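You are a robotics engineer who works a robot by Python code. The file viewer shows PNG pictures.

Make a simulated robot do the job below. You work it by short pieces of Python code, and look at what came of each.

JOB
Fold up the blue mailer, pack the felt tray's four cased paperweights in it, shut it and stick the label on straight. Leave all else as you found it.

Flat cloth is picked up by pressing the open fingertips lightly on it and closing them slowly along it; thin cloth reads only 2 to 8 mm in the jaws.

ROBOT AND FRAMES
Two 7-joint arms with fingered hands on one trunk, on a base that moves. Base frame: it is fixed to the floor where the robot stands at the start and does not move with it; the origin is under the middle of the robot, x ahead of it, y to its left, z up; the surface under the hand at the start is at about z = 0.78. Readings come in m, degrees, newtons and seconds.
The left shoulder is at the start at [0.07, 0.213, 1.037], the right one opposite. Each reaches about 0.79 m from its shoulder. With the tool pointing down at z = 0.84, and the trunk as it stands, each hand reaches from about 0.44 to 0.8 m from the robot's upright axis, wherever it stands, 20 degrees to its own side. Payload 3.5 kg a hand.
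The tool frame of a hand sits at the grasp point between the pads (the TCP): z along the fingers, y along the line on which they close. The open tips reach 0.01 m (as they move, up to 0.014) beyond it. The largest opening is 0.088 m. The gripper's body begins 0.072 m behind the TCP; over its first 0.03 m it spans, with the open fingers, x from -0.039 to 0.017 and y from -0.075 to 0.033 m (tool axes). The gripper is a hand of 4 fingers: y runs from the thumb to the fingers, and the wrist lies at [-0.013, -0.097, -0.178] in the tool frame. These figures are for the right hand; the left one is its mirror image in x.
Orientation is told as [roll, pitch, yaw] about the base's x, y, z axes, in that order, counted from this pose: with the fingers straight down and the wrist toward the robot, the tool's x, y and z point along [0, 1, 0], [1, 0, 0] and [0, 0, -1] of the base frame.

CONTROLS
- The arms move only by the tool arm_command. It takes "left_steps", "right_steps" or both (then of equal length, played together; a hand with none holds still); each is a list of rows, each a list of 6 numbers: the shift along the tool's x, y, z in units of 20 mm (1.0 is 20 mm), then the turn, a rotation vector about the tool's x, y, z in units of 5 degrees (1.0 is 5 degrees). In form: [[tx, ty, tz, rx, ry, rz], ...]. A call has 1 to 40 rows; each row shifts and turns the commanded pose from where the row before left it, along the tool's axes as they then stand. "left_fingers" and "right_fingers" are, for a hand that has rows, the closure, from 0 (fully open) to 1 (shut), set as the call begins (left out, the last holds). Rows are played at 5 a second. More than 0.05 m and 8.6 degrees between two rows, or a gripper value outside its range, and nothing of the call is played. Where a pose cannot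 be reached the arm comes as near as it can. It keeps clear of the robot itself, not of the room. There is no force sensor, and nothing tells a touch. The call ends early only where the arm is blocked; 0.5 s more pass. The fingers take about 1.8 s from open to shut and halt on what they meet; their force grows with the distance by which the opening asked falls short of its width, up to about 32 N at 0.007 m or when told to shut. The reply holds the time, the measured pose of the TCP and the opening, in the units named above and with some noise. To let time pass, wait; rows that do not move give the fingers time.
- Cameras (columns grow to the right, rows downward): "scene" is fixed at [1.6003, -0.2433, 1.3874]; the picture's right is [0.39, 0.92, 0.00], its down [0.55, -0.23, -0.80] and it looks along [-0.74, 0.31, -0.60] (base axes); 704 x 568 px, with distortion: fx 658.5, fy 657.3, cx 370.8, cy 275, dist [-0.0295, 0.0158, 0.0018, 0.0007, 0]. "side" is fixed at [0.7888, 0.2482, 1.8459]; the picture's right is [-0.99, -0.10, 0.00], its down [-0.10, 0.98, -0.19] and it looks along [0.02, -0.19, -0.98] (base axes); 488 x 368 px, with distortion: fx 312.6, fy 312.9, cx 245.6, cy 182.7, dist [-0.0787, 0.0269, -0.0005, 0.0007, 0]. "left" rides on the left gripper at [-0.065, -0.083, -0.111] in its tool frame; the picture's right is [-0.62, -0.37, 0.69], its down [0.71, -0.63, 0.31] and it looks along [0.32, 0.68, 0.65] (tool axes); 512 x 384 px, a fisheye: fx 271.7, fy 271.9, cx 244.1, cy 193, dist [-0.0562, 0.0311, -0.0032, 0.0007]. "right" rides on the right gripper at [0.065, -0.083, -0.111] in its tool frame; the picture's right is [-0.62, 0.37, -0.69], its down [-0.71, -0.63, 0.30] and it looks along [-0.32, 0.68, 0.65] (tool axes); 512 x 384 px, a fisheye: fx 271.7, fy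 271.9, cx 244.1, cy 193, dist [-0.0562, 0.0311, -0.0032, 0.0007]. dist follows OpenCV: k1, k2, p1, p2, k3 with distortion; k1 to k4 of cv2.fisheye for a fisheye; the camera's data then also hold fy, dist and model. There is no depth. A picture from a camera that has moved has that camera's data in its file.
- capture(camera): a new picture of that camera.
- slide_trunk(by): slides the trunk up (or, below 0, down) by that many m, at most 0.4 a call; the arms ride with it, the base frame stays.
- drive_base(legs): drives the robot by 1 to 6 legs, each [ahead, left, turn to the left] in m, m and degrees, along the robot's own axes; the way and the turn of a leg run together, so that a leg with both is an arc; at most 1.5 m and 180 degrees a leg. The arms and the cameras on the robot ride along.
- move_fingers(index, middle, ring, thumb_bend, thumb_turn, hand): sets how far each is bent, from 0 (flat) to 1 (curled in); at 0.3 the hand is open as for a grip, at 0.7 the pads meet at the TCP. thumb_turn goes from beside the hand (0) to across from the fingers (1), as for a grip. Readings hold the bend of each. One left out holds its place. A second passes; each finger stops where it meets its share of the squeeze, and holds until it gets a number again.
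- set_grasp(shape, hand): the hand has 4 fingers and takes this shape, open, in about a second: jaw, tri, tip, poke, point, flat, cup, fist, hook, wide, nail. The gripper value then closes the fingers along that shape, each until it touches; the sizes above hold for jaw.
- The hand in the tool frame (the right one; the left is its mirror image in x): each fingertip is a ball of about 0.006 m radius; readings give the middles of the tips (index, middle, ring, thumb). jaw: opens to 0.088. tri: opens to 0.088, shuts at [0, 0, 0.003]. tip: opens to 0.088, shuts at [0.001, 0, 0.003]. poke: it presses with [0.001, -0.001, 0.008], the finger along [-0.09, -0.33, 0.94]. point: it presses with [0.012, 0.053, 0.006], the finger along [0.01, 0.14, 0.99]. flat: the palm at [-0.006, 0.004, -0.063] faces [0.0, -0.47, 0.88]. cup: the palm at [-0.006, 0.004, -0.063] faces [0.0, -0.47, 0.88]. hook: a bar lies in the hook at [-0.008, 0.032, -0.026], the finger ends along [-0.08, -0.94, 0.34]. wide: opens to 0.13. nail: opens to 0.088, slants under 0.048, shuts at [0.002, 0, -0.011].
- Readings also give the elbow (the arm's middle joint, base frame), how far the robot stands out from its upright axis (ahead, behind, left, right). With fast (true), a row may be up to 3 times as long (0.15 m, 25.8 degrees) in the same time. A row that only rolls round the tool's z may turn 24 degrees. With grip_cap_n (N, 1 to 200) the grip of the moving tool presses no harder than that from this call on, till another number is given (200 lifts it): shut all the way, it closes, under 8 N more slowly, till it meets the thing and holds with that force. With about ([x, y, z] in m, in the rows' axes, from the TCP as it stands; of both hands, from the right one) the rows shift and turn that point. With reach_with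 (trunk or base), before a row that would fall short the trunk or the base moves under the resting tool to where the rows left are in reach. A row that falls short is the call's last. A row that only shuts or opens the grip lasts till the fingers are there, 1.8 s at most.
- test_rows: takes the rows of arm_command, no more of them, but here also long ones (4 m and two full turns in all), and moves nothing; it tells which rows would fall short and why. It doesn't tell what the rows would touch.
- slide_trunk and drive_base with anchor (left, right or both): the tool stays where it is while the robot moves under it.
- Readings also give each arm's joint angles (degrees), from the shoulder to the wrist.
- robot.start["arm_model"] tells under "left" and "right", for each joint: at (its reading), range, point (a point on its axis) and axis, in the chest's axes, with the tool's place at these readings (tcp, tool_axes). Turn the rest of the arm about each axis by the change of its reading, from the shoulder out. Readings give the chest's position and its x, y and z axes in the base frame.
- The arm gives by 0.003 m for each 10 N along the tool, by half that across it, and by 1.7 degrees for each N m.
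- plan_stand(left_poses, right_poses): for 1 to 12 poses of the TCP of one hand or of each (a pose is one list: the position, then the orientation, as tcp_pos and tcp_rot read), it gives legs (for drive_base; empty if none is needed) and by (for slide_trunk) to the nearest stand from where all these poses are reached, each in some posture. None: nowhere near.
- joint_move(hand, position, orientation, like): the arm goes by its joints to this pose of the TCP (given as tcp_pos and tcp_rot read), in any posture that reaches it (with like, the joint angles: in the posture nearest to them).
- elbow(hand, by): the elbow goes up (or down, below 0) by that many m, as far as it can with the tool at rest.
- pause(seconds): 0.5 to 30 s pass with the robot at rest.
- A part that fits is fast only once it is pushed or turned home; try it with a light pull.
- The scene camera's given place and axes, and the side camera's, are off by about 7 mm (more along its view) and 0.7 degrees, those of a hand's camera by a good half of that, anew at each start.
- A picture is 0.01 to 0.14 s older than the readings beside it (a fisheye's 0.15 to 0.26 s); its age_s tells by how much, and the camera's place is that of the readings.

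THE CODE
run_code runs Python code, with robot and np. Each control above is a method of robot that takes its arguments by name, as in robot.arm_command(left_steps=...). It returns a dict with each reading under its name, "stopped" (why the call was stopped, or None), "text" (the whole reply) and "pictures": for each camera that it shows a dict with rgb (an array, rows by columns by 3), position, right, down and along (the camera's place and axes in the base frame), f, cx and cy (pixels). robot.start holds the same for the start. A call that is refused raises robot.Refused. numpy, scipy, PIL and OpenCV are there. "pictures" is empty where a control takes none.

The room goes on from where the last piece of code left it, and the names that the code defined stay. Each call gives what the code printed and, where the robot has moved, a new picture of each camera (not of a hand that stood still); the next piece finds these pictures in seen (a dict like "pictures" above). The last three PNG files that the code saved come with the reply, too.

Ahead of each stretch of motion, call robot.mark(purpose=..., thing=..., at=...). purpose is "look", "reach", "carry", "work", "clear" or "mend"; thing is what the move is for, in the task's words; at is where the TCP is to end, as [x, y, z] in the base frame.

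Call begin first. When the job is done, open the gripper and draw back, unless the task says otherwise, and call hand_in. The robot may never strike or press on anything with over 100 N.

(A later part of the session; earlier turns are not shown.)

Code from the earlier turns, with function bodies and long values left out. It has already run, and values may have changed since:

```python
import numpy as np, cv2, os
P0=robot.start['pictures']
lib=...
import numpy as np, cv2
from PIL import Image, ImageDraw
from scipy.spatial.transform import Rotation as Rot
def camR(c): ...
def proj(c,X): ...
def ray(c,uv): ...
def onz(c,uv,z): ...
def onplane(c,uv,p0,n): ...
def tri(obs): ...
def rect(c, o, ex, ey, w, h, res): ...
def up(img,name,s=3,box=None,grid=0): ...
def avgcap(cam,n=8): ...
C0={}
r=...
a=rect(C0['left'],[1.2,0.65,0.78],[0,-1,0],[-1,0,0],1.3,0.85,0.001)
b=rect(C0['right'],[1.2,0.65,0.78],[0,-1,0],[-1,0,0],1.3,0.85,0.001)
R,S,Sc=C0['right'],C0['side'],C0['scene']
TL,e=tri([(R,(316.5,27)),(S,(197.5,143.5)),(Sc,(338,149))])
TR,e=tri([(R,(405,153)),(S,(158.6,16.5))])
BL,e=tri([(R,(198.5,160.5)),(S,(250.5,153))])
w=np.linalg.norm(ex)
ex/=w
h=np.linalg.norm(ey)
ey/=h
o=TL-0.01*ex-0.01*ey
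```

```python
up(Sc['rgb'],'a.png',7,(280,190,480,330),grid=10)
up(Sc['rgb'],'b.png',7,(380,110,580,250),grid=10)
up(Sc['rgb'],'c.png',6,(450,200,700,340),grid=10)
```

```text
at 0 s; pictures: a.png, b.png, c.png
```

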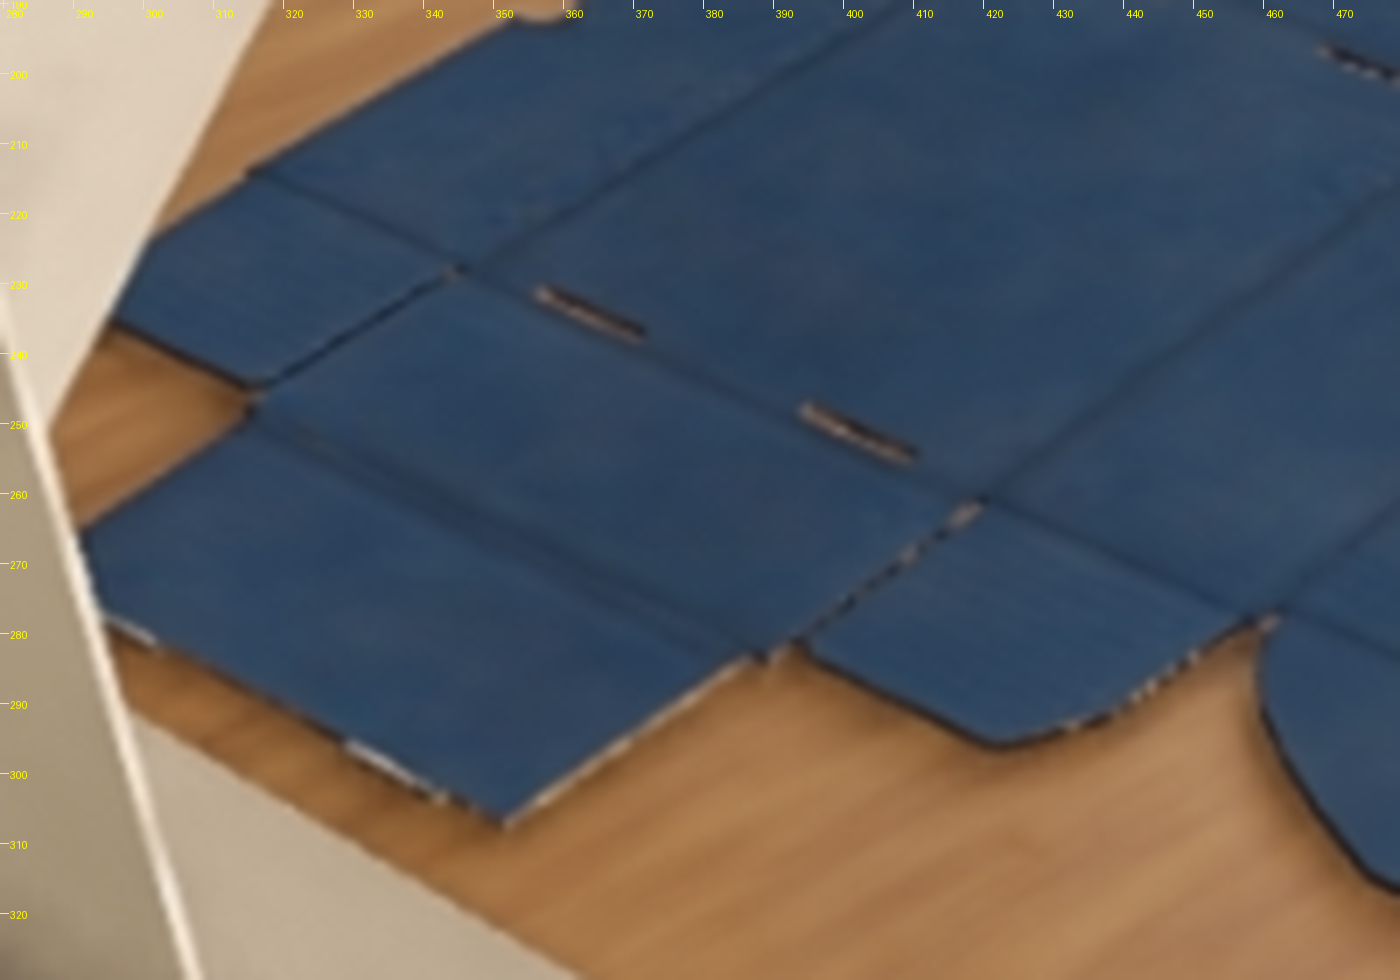

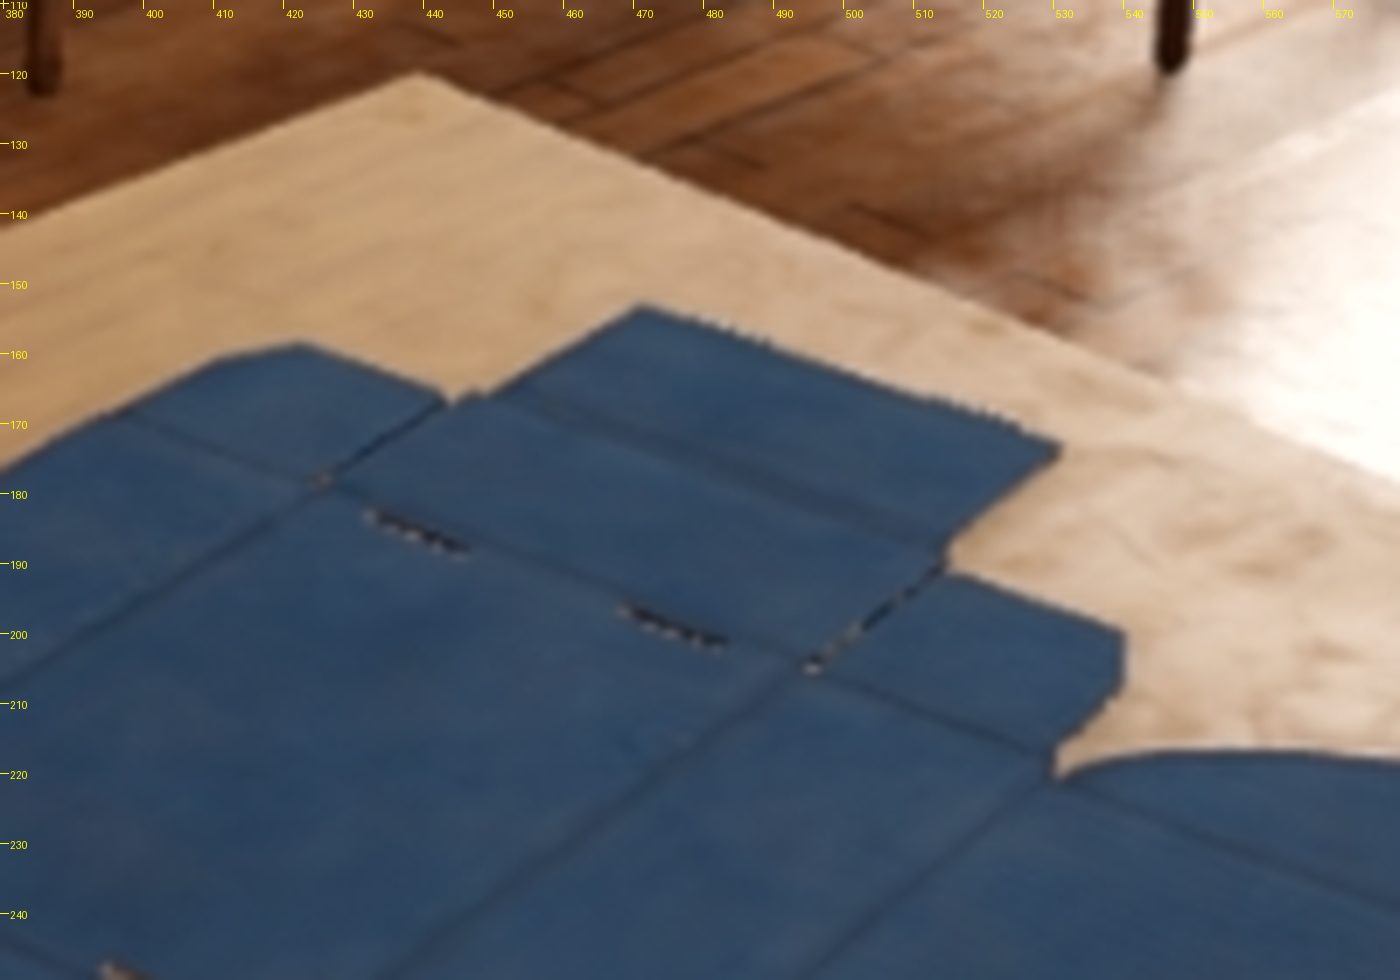

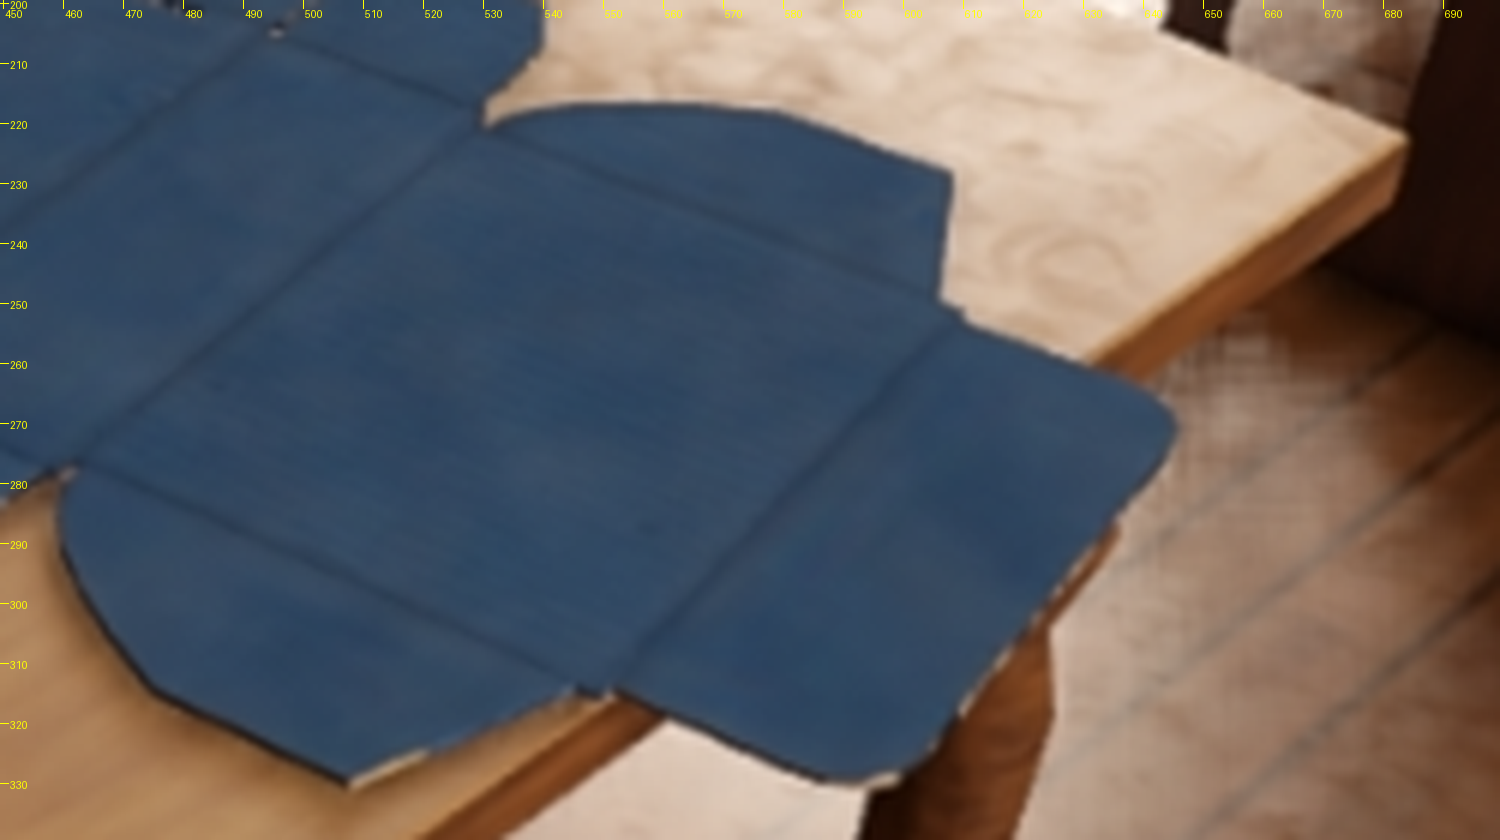

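```python
L=C0['left']
up(R['rgb'],'a.png',7,(0,0,220,180),grid=10)
up(L['rgb'],'b.png',6,(160,0,400,250),grid=10)
up(S['rgb'],'c.png',8,(145,150,335,340),grid=10)
```

```text
at 0 s; pictures: a.png, b.png, c.png
```

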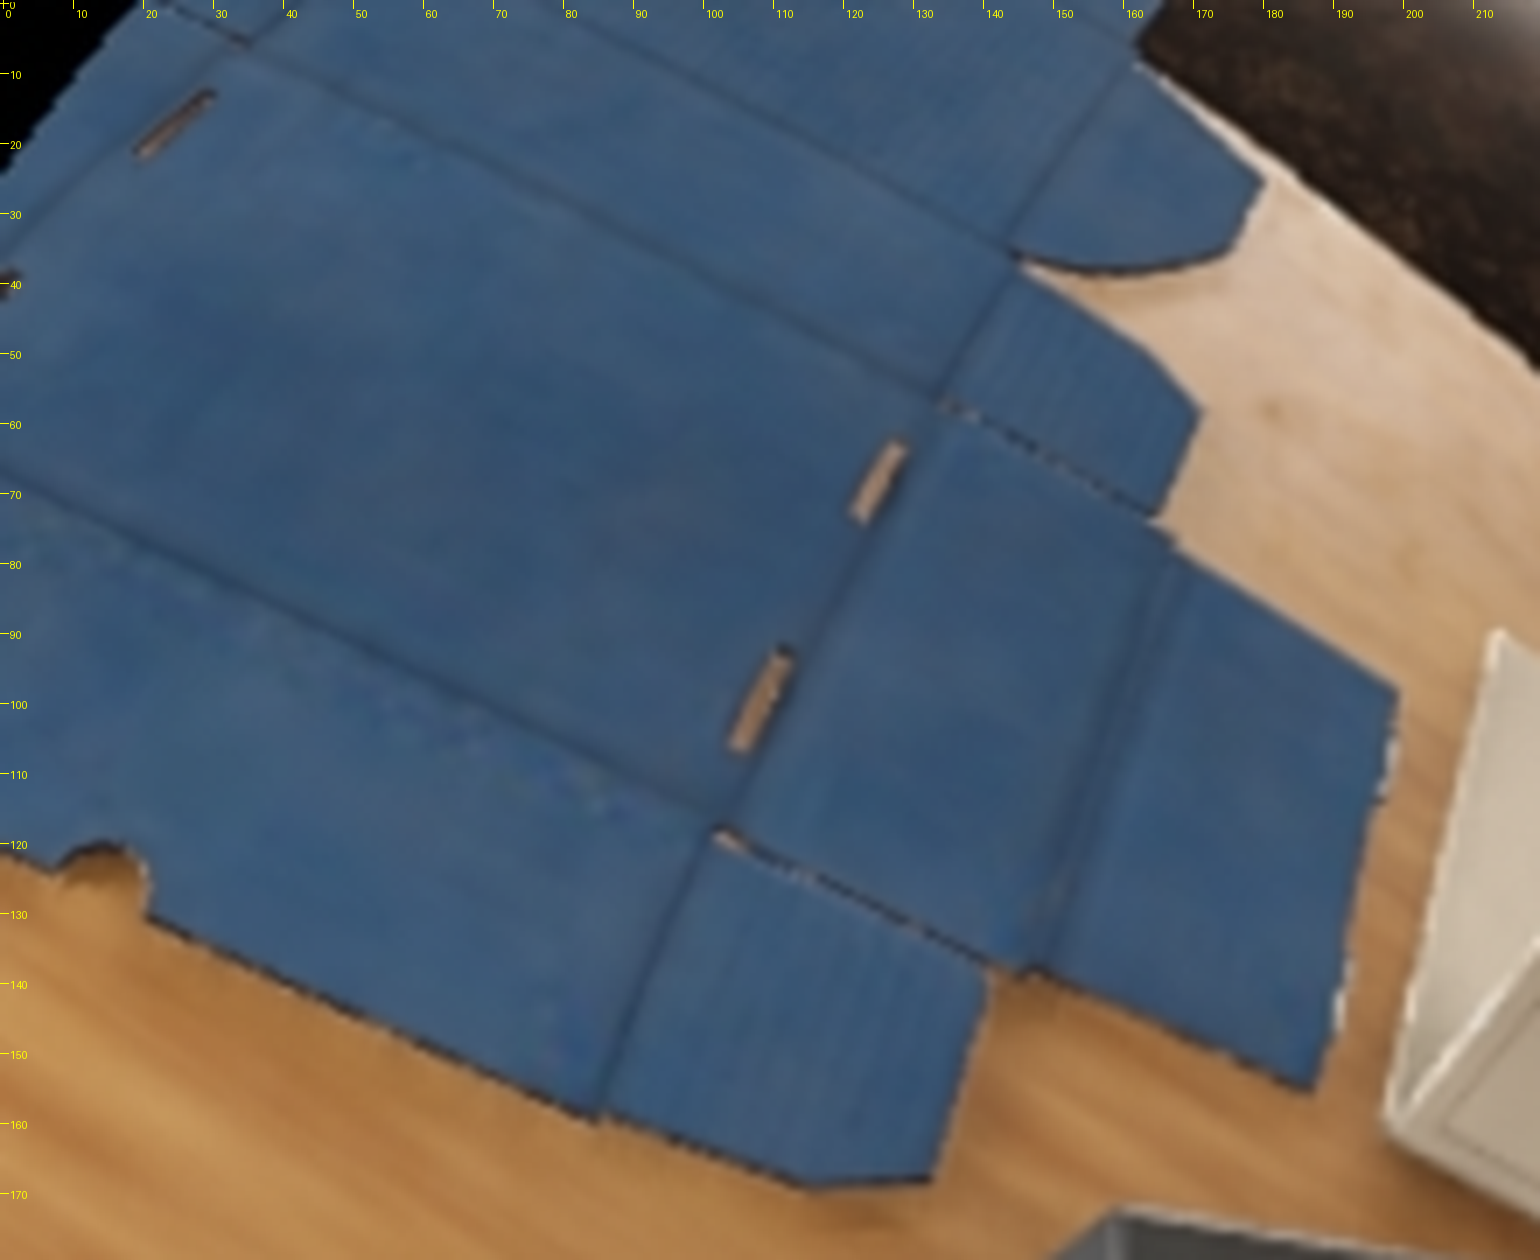

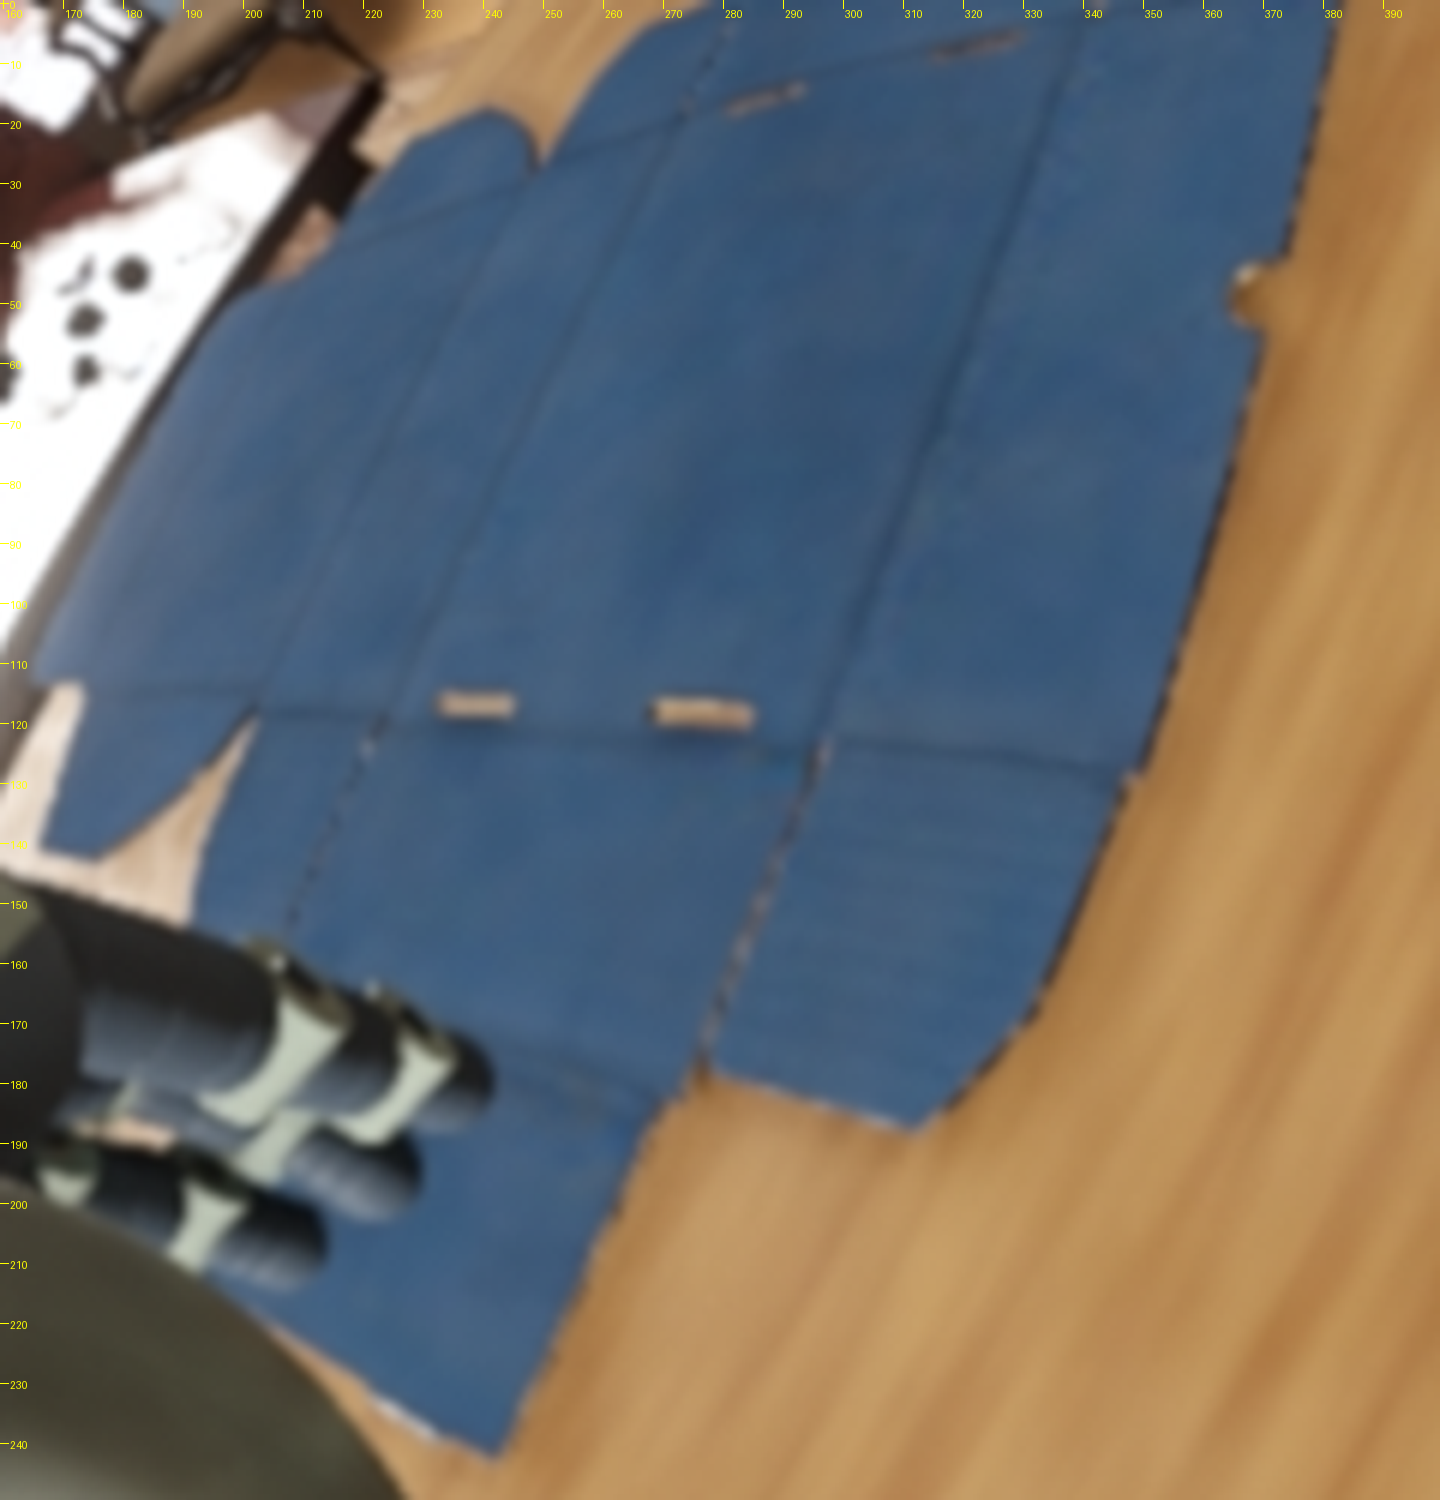

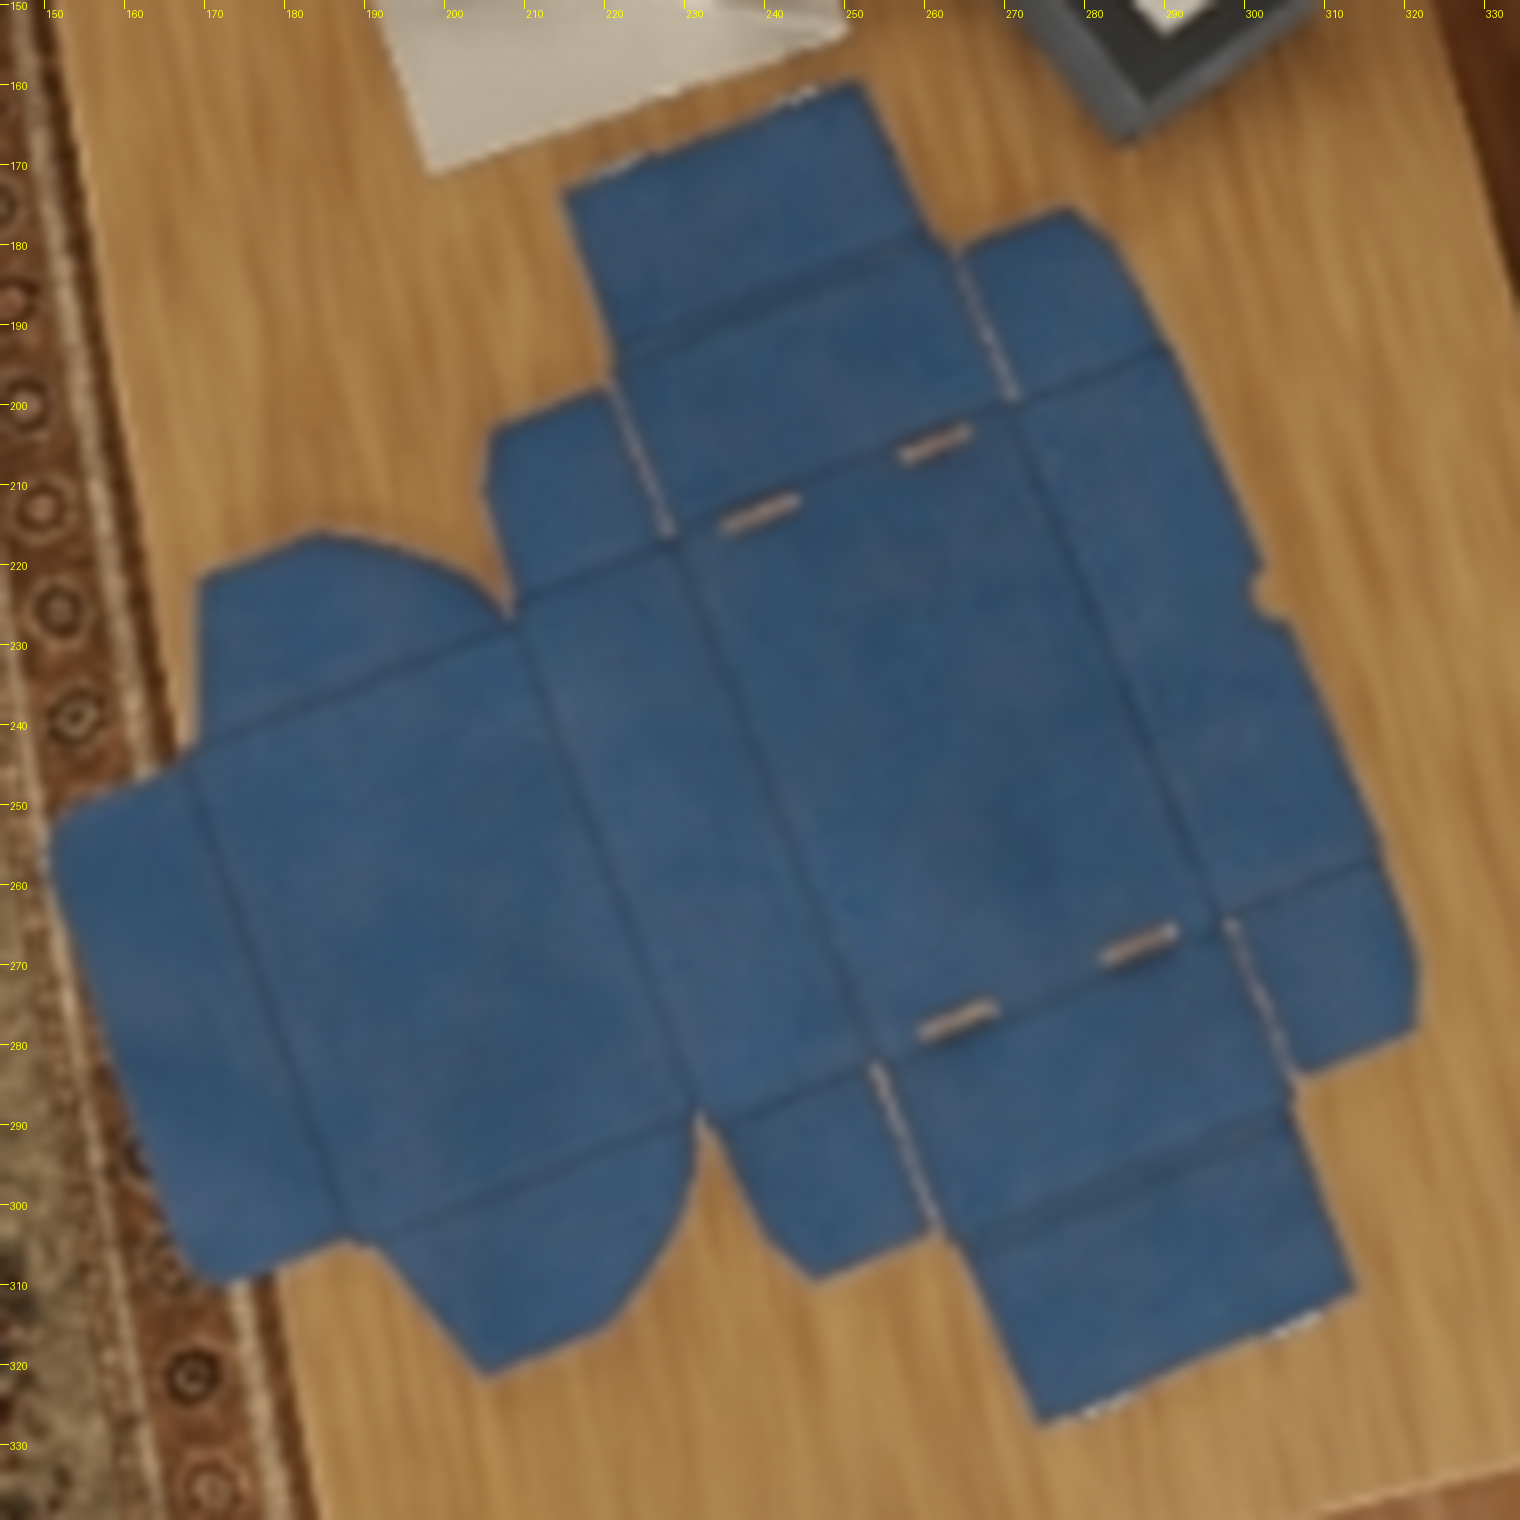

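```python
from scipy.optimize import least_squares
def Z(x0,y0,s): return lambda X,Y:(x0+X/s-.5,y0+Y/s-.5)
sa,sb,sc_,rr,ll,ss=Z(280,190,7),Z(380,110,7),Z(450,200,6),Z(0,0,7),Z(160,0,6),Z(145,150,8)
obs={
'slotRF':dict(scene=sa(592,310),right=rr(762,702),left=ll(977,46),side=ss(935,443)),
'slotRB':dict(scene=sa(858,432),right=rr(878,481),left=ll(764,100),side=ss(760,513)),
'slotLF':dict(scene=sb(420,533),left=ll(703,714),side=ss(1138,944)),
'slotLB':dict(scene=sb(672,628),right=rr(176,122),left=ll(477,704),side=ss(958,1019)),
'IRb':dict(scene=sa(507,824),right=rr(1399,692),side=ss(560,190)),
'IRf':dict(right=rr(1312,1093),side=ss(860,80)),
'ILf':dict(scene=sb(642,303),left=ll(500,1460),side=ss(1359,1293)),
'ILb':dict(scene=sb(1060,445),side=ss(1040,1427)),
'FRo':dict(right=rr(930,1182),side=ss(1070,205)),
'FRs':dict(scene=sa(252,388),right=rr(988,972),side=ss(963,248)),
'FLo':dict(scene=sb(302,342),left=ll(915,1133),side=ss(1417,1030)),
'FLs':dict(scene=sb(447,395),left=ll(705,1068),side=ss(1303,1078)),
'KRo':dict(scene=sa(1000,748),right=rr(1203,410),side=ss(492,428)),
'KLo':dict(scene=sb(1125,632),side=ss(818,1284)),
'TRfar':dict(scene=sc_(350,787),right=rr(1267,181),side=ss(199,578)),
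'TRmid':dict(scene=sc_(153,690),right=rr(1230,254),side=ss(320,530)),
'TLfar':dict(scene=sc_(953,173),left=ll(38,848),side=ss(485,1380)),
'notchR':dict(right=rr(147,917),left=ll(1288,258),side=ss(1265,565)),
'notchL':dict(right=rr(50,875),left=ll(1266,328),side=ss(1290,624)),
'FtopR':dict(scene=sa(248,172),right=rr(597,1124),side=ss(1172,345)),
'FtopL':dict(left=ll(1143,772),side=ss(1385,862)),
'tabFL':dict(scene=sb(420,72),side=(369,323.3)),
'cardTL':dict(right=(316.5,27),side=(197.5,143.5),scene=(338,148.5)),
'footL':dict(right=rr(1497,628),side=ss(428,175),scene=(270+332/3.5-.5,120+742/3.5-.5)),
}
cams=['scene','side','left','right']
def adj(c,p):
    c=dict(c); Rm=Rot.from_rotvec(p[3:6]).as_matrix()
    c['position']=np.asarray(c['position'])+p[:3]
    for k in ['right','down','along']: c[k]=Rm@np.asarray(c[k])
    return c
names=list(obs)
X0=np.array([tri([(C0[k],np.array(v)) for k,v in obs[n].items()])[0] for n in names])
sig={'scene':(.005,.007),'side':(.005,.007),'left':(.0025,.004),'right':(.0025,.004)}
def res(p):
    r=[]; cs={k:adj(C0[k],p[6*i:6*i+6]) for i,k in enumerate(cams)}
    X=p[24:].reshape(-1,3)
    for n,x in zip(names,X):
        for k,v in obs[n].items(): r+=list((proj(cs[k],x)[0]-v)/0.5)
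    for i,k in enumerate(cams): r+=list(p[6*i:6*i+3]/sig[k][0])+list(p[6*i+3:6*i+6]/sig[k][1])
    zs=[X[names.index(n),2] for n in ['slotRF','slotRB','slotLF','slotLB']]
    r+=[(z-np.mean(zs))/0.0003 for z in zs]+[(X[names.index('tabFL'),2]-np.mean(zs)+.001)/0.001]
    return np.array(r)
sol=least_squares(res,np.r_[np.zeros(24),X0.ravel()],loss='soft_l1')
p=sol.x; print(np.round(p[:24].reshape(4,6),4)); print('rms',np.sqrt(np.mean(res(p)**2)))
X=dict(zip(names,p[24:].reshape(-1,3)))
ctr=np.mean([X[n] for n in ['slotRF','slotRB','slotLF','slotLB']],0)
vy=(X['slotLF']+X['slotLB']-X['slotRF']-X['slotRB']); vy[2]=0; vy/=np.linalg.norm(vy); vx=np.cross(vy,[0,0,1])
print(ctr,np.degrees(np.arctan2(vx[1],vx[0])))
for n in names: d=X[n]-ctr; print(n,np.round(X[n],4),np.round(np.array([d@vx,d@vy,d[2]])*1000,1))
CADJ={k:p[6*i:6*i+6] for i,k in enumerate(cams)}
```

```text
[[ 0.0015 -0.0031 -0.0038  0.0073  0.004  -0.0064]
 [-0.0085 -0.0015 -0.0031 -0.0005  0.0027  0.0007]
 [-0.0009  0.0015 -0.0003 -0.0006  0.0006  0.0053]
 [ 0.002  -0.0003  0.0025 -0.002  -0.0023 -0.0008]]
rms 0.5305028331453236
[0.72063249 0.23243536 0.78312003] 27.365463364402395
slotRF [0.736  0.1148 0.7831] [ -40.4 -111.5   -0. ]
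slotRB [0.8078 0.152  0.7831] [  40.4 -111.5    0. ]
slotLF [0.6333 0.3128 0.7831] [-40.6 111.5  -0. ]
slotLB [0.7054 0.35   0.7832] [ 40.6 111.4   0. ]
IRb [0.9101 0.0227 0.7831] [  71.8 -273.4   -0. ]
IRf [ 0.7847 -0.042   0.7818] [ -69.2 -273.2   -1.3]
ILf [0.5328 0.4415 0.7834] [-70.7 272.    0.3]
ILb [0.6564 0.5057 0.783 ] [ 6.860e+01  2.723e+02 -1.000e-01]
FRo [0.6882 0.005  0.7817] [-133.3 -187.1   -1.4]
FRs [0.7344 0.0296 0.7826] [ -81.  -186.4   -0.5]
FLo [0.5163 0.3378 0.7832] [-133.   187.4    0. ]
FLs [0.5625 0.3607 0.7833] [-8.150e+01  1.866e+02  1.000e-01]
KRo [0.9268 0.1287 0.7832] [ 1.354e+02 -1.869e+02  1.000e-01]
KLo [0.7517 0.4604 0.7826] [132.4 188.2  -0.5]
TRfar [1.042  0.2036 0.7831] [ 272.2 -173.4   -0. ]
TRmid [0.9939 0.179  0.7832] [ 2.181e+02 -1.731e+02  1.000e-01]
TLfar [0.8821 0.5097 0.7846] [270.8 172.    1.5]
notchR [0.5915 0.1529 0.7811] [-151.3  -11.3   -2. ]
notchL [0.5801 0.173  0.7833] [-1.522e+02  1.180e+01  1.000e-01]
FtopR [0.6393 0.0607 0.7815] [-151.2 -115.2   -1.6]
FtopL [0.5335 0.265  0.7814] [-151.2  115.    -1.8]
tabFL [0.3504 0.4648 0.7819] [-222.   376.5   -1.2]
cardTL [9.3160e-01 5.0000e-04 1.0466e+00] [  80.7 -303.   263.5]
footL [0.9671 0.0195 0.7836] [ 121.  -302.4    0.5]
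at 0 s; pictures: none, as the robot has not moved
```

```python
CA={k:adj(C0[k],CADJ[k]) for k in cams}
def boxview(c,ctr,ang,name=None,z=None,u0=0.39,u1=-0.17,v0=0.29,v1=-0.29,res=0.0004,grid=0.02):
    vx=np.array([np.cos(ang),np.sin(ang),0]); vy=np.array([-vx[1],vx[0],0])
    o=np.array(ctr,float)+u0*vx+v0*vy
    if z is not None:o[2]=z
    im=Image.fromarray(rect(c,o,-vy,-vx,v0-v1,u0-u1,res)); d=ImageDraw.Draw(im)
    for u in np.arange(np.ceil(u1/grid),np.floor(u0/grid)+1)*grid:
        y=(u0-u)/res; d.line([(0,y),(12,y)],fill=(255,255,0)); d.text((14,y-5),'%d'%round(u*1000),fill=(255,255,0))
        for v in np.arange(np.ceil(v1/grid),np.floor(v0/grid)+1)*grid:
            x=(v0-v)/res; d.ellipse([x-1,y-1,x+1,y+1],fill=(255,255,0))
    for v in np.arange(np.ceil(v1/grid),np.floor(v0/grid)+1)*grid:
        x=(v0-v)/res; d.line([(x,0),(x,12)],fill=(255,255,0)); d.text((x-8,14),'%d'%round(v*1000),fill=(255,255,0))
    if name: im.save(name)
    return im
ANG0=np.arctan2(vx[1],vx[0]); CTR0=ctr.copy()
def enh(c):
    c=dict(c); c['rgb']=np.clip((c['rgb'].astype(float)-25)*2.0,0,255).astype(np.uint8); return c
boxview(enh(CA['scene']),ctr,ANG0,'a.png'); boxview(enh(CA['right']),ctr,ANG0,'b.png'); boxview(enh(CA['side']),ctr,ANG0,'c.png')
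```

```text
at 0 s; pictures: a.png, b.png, c.png
```

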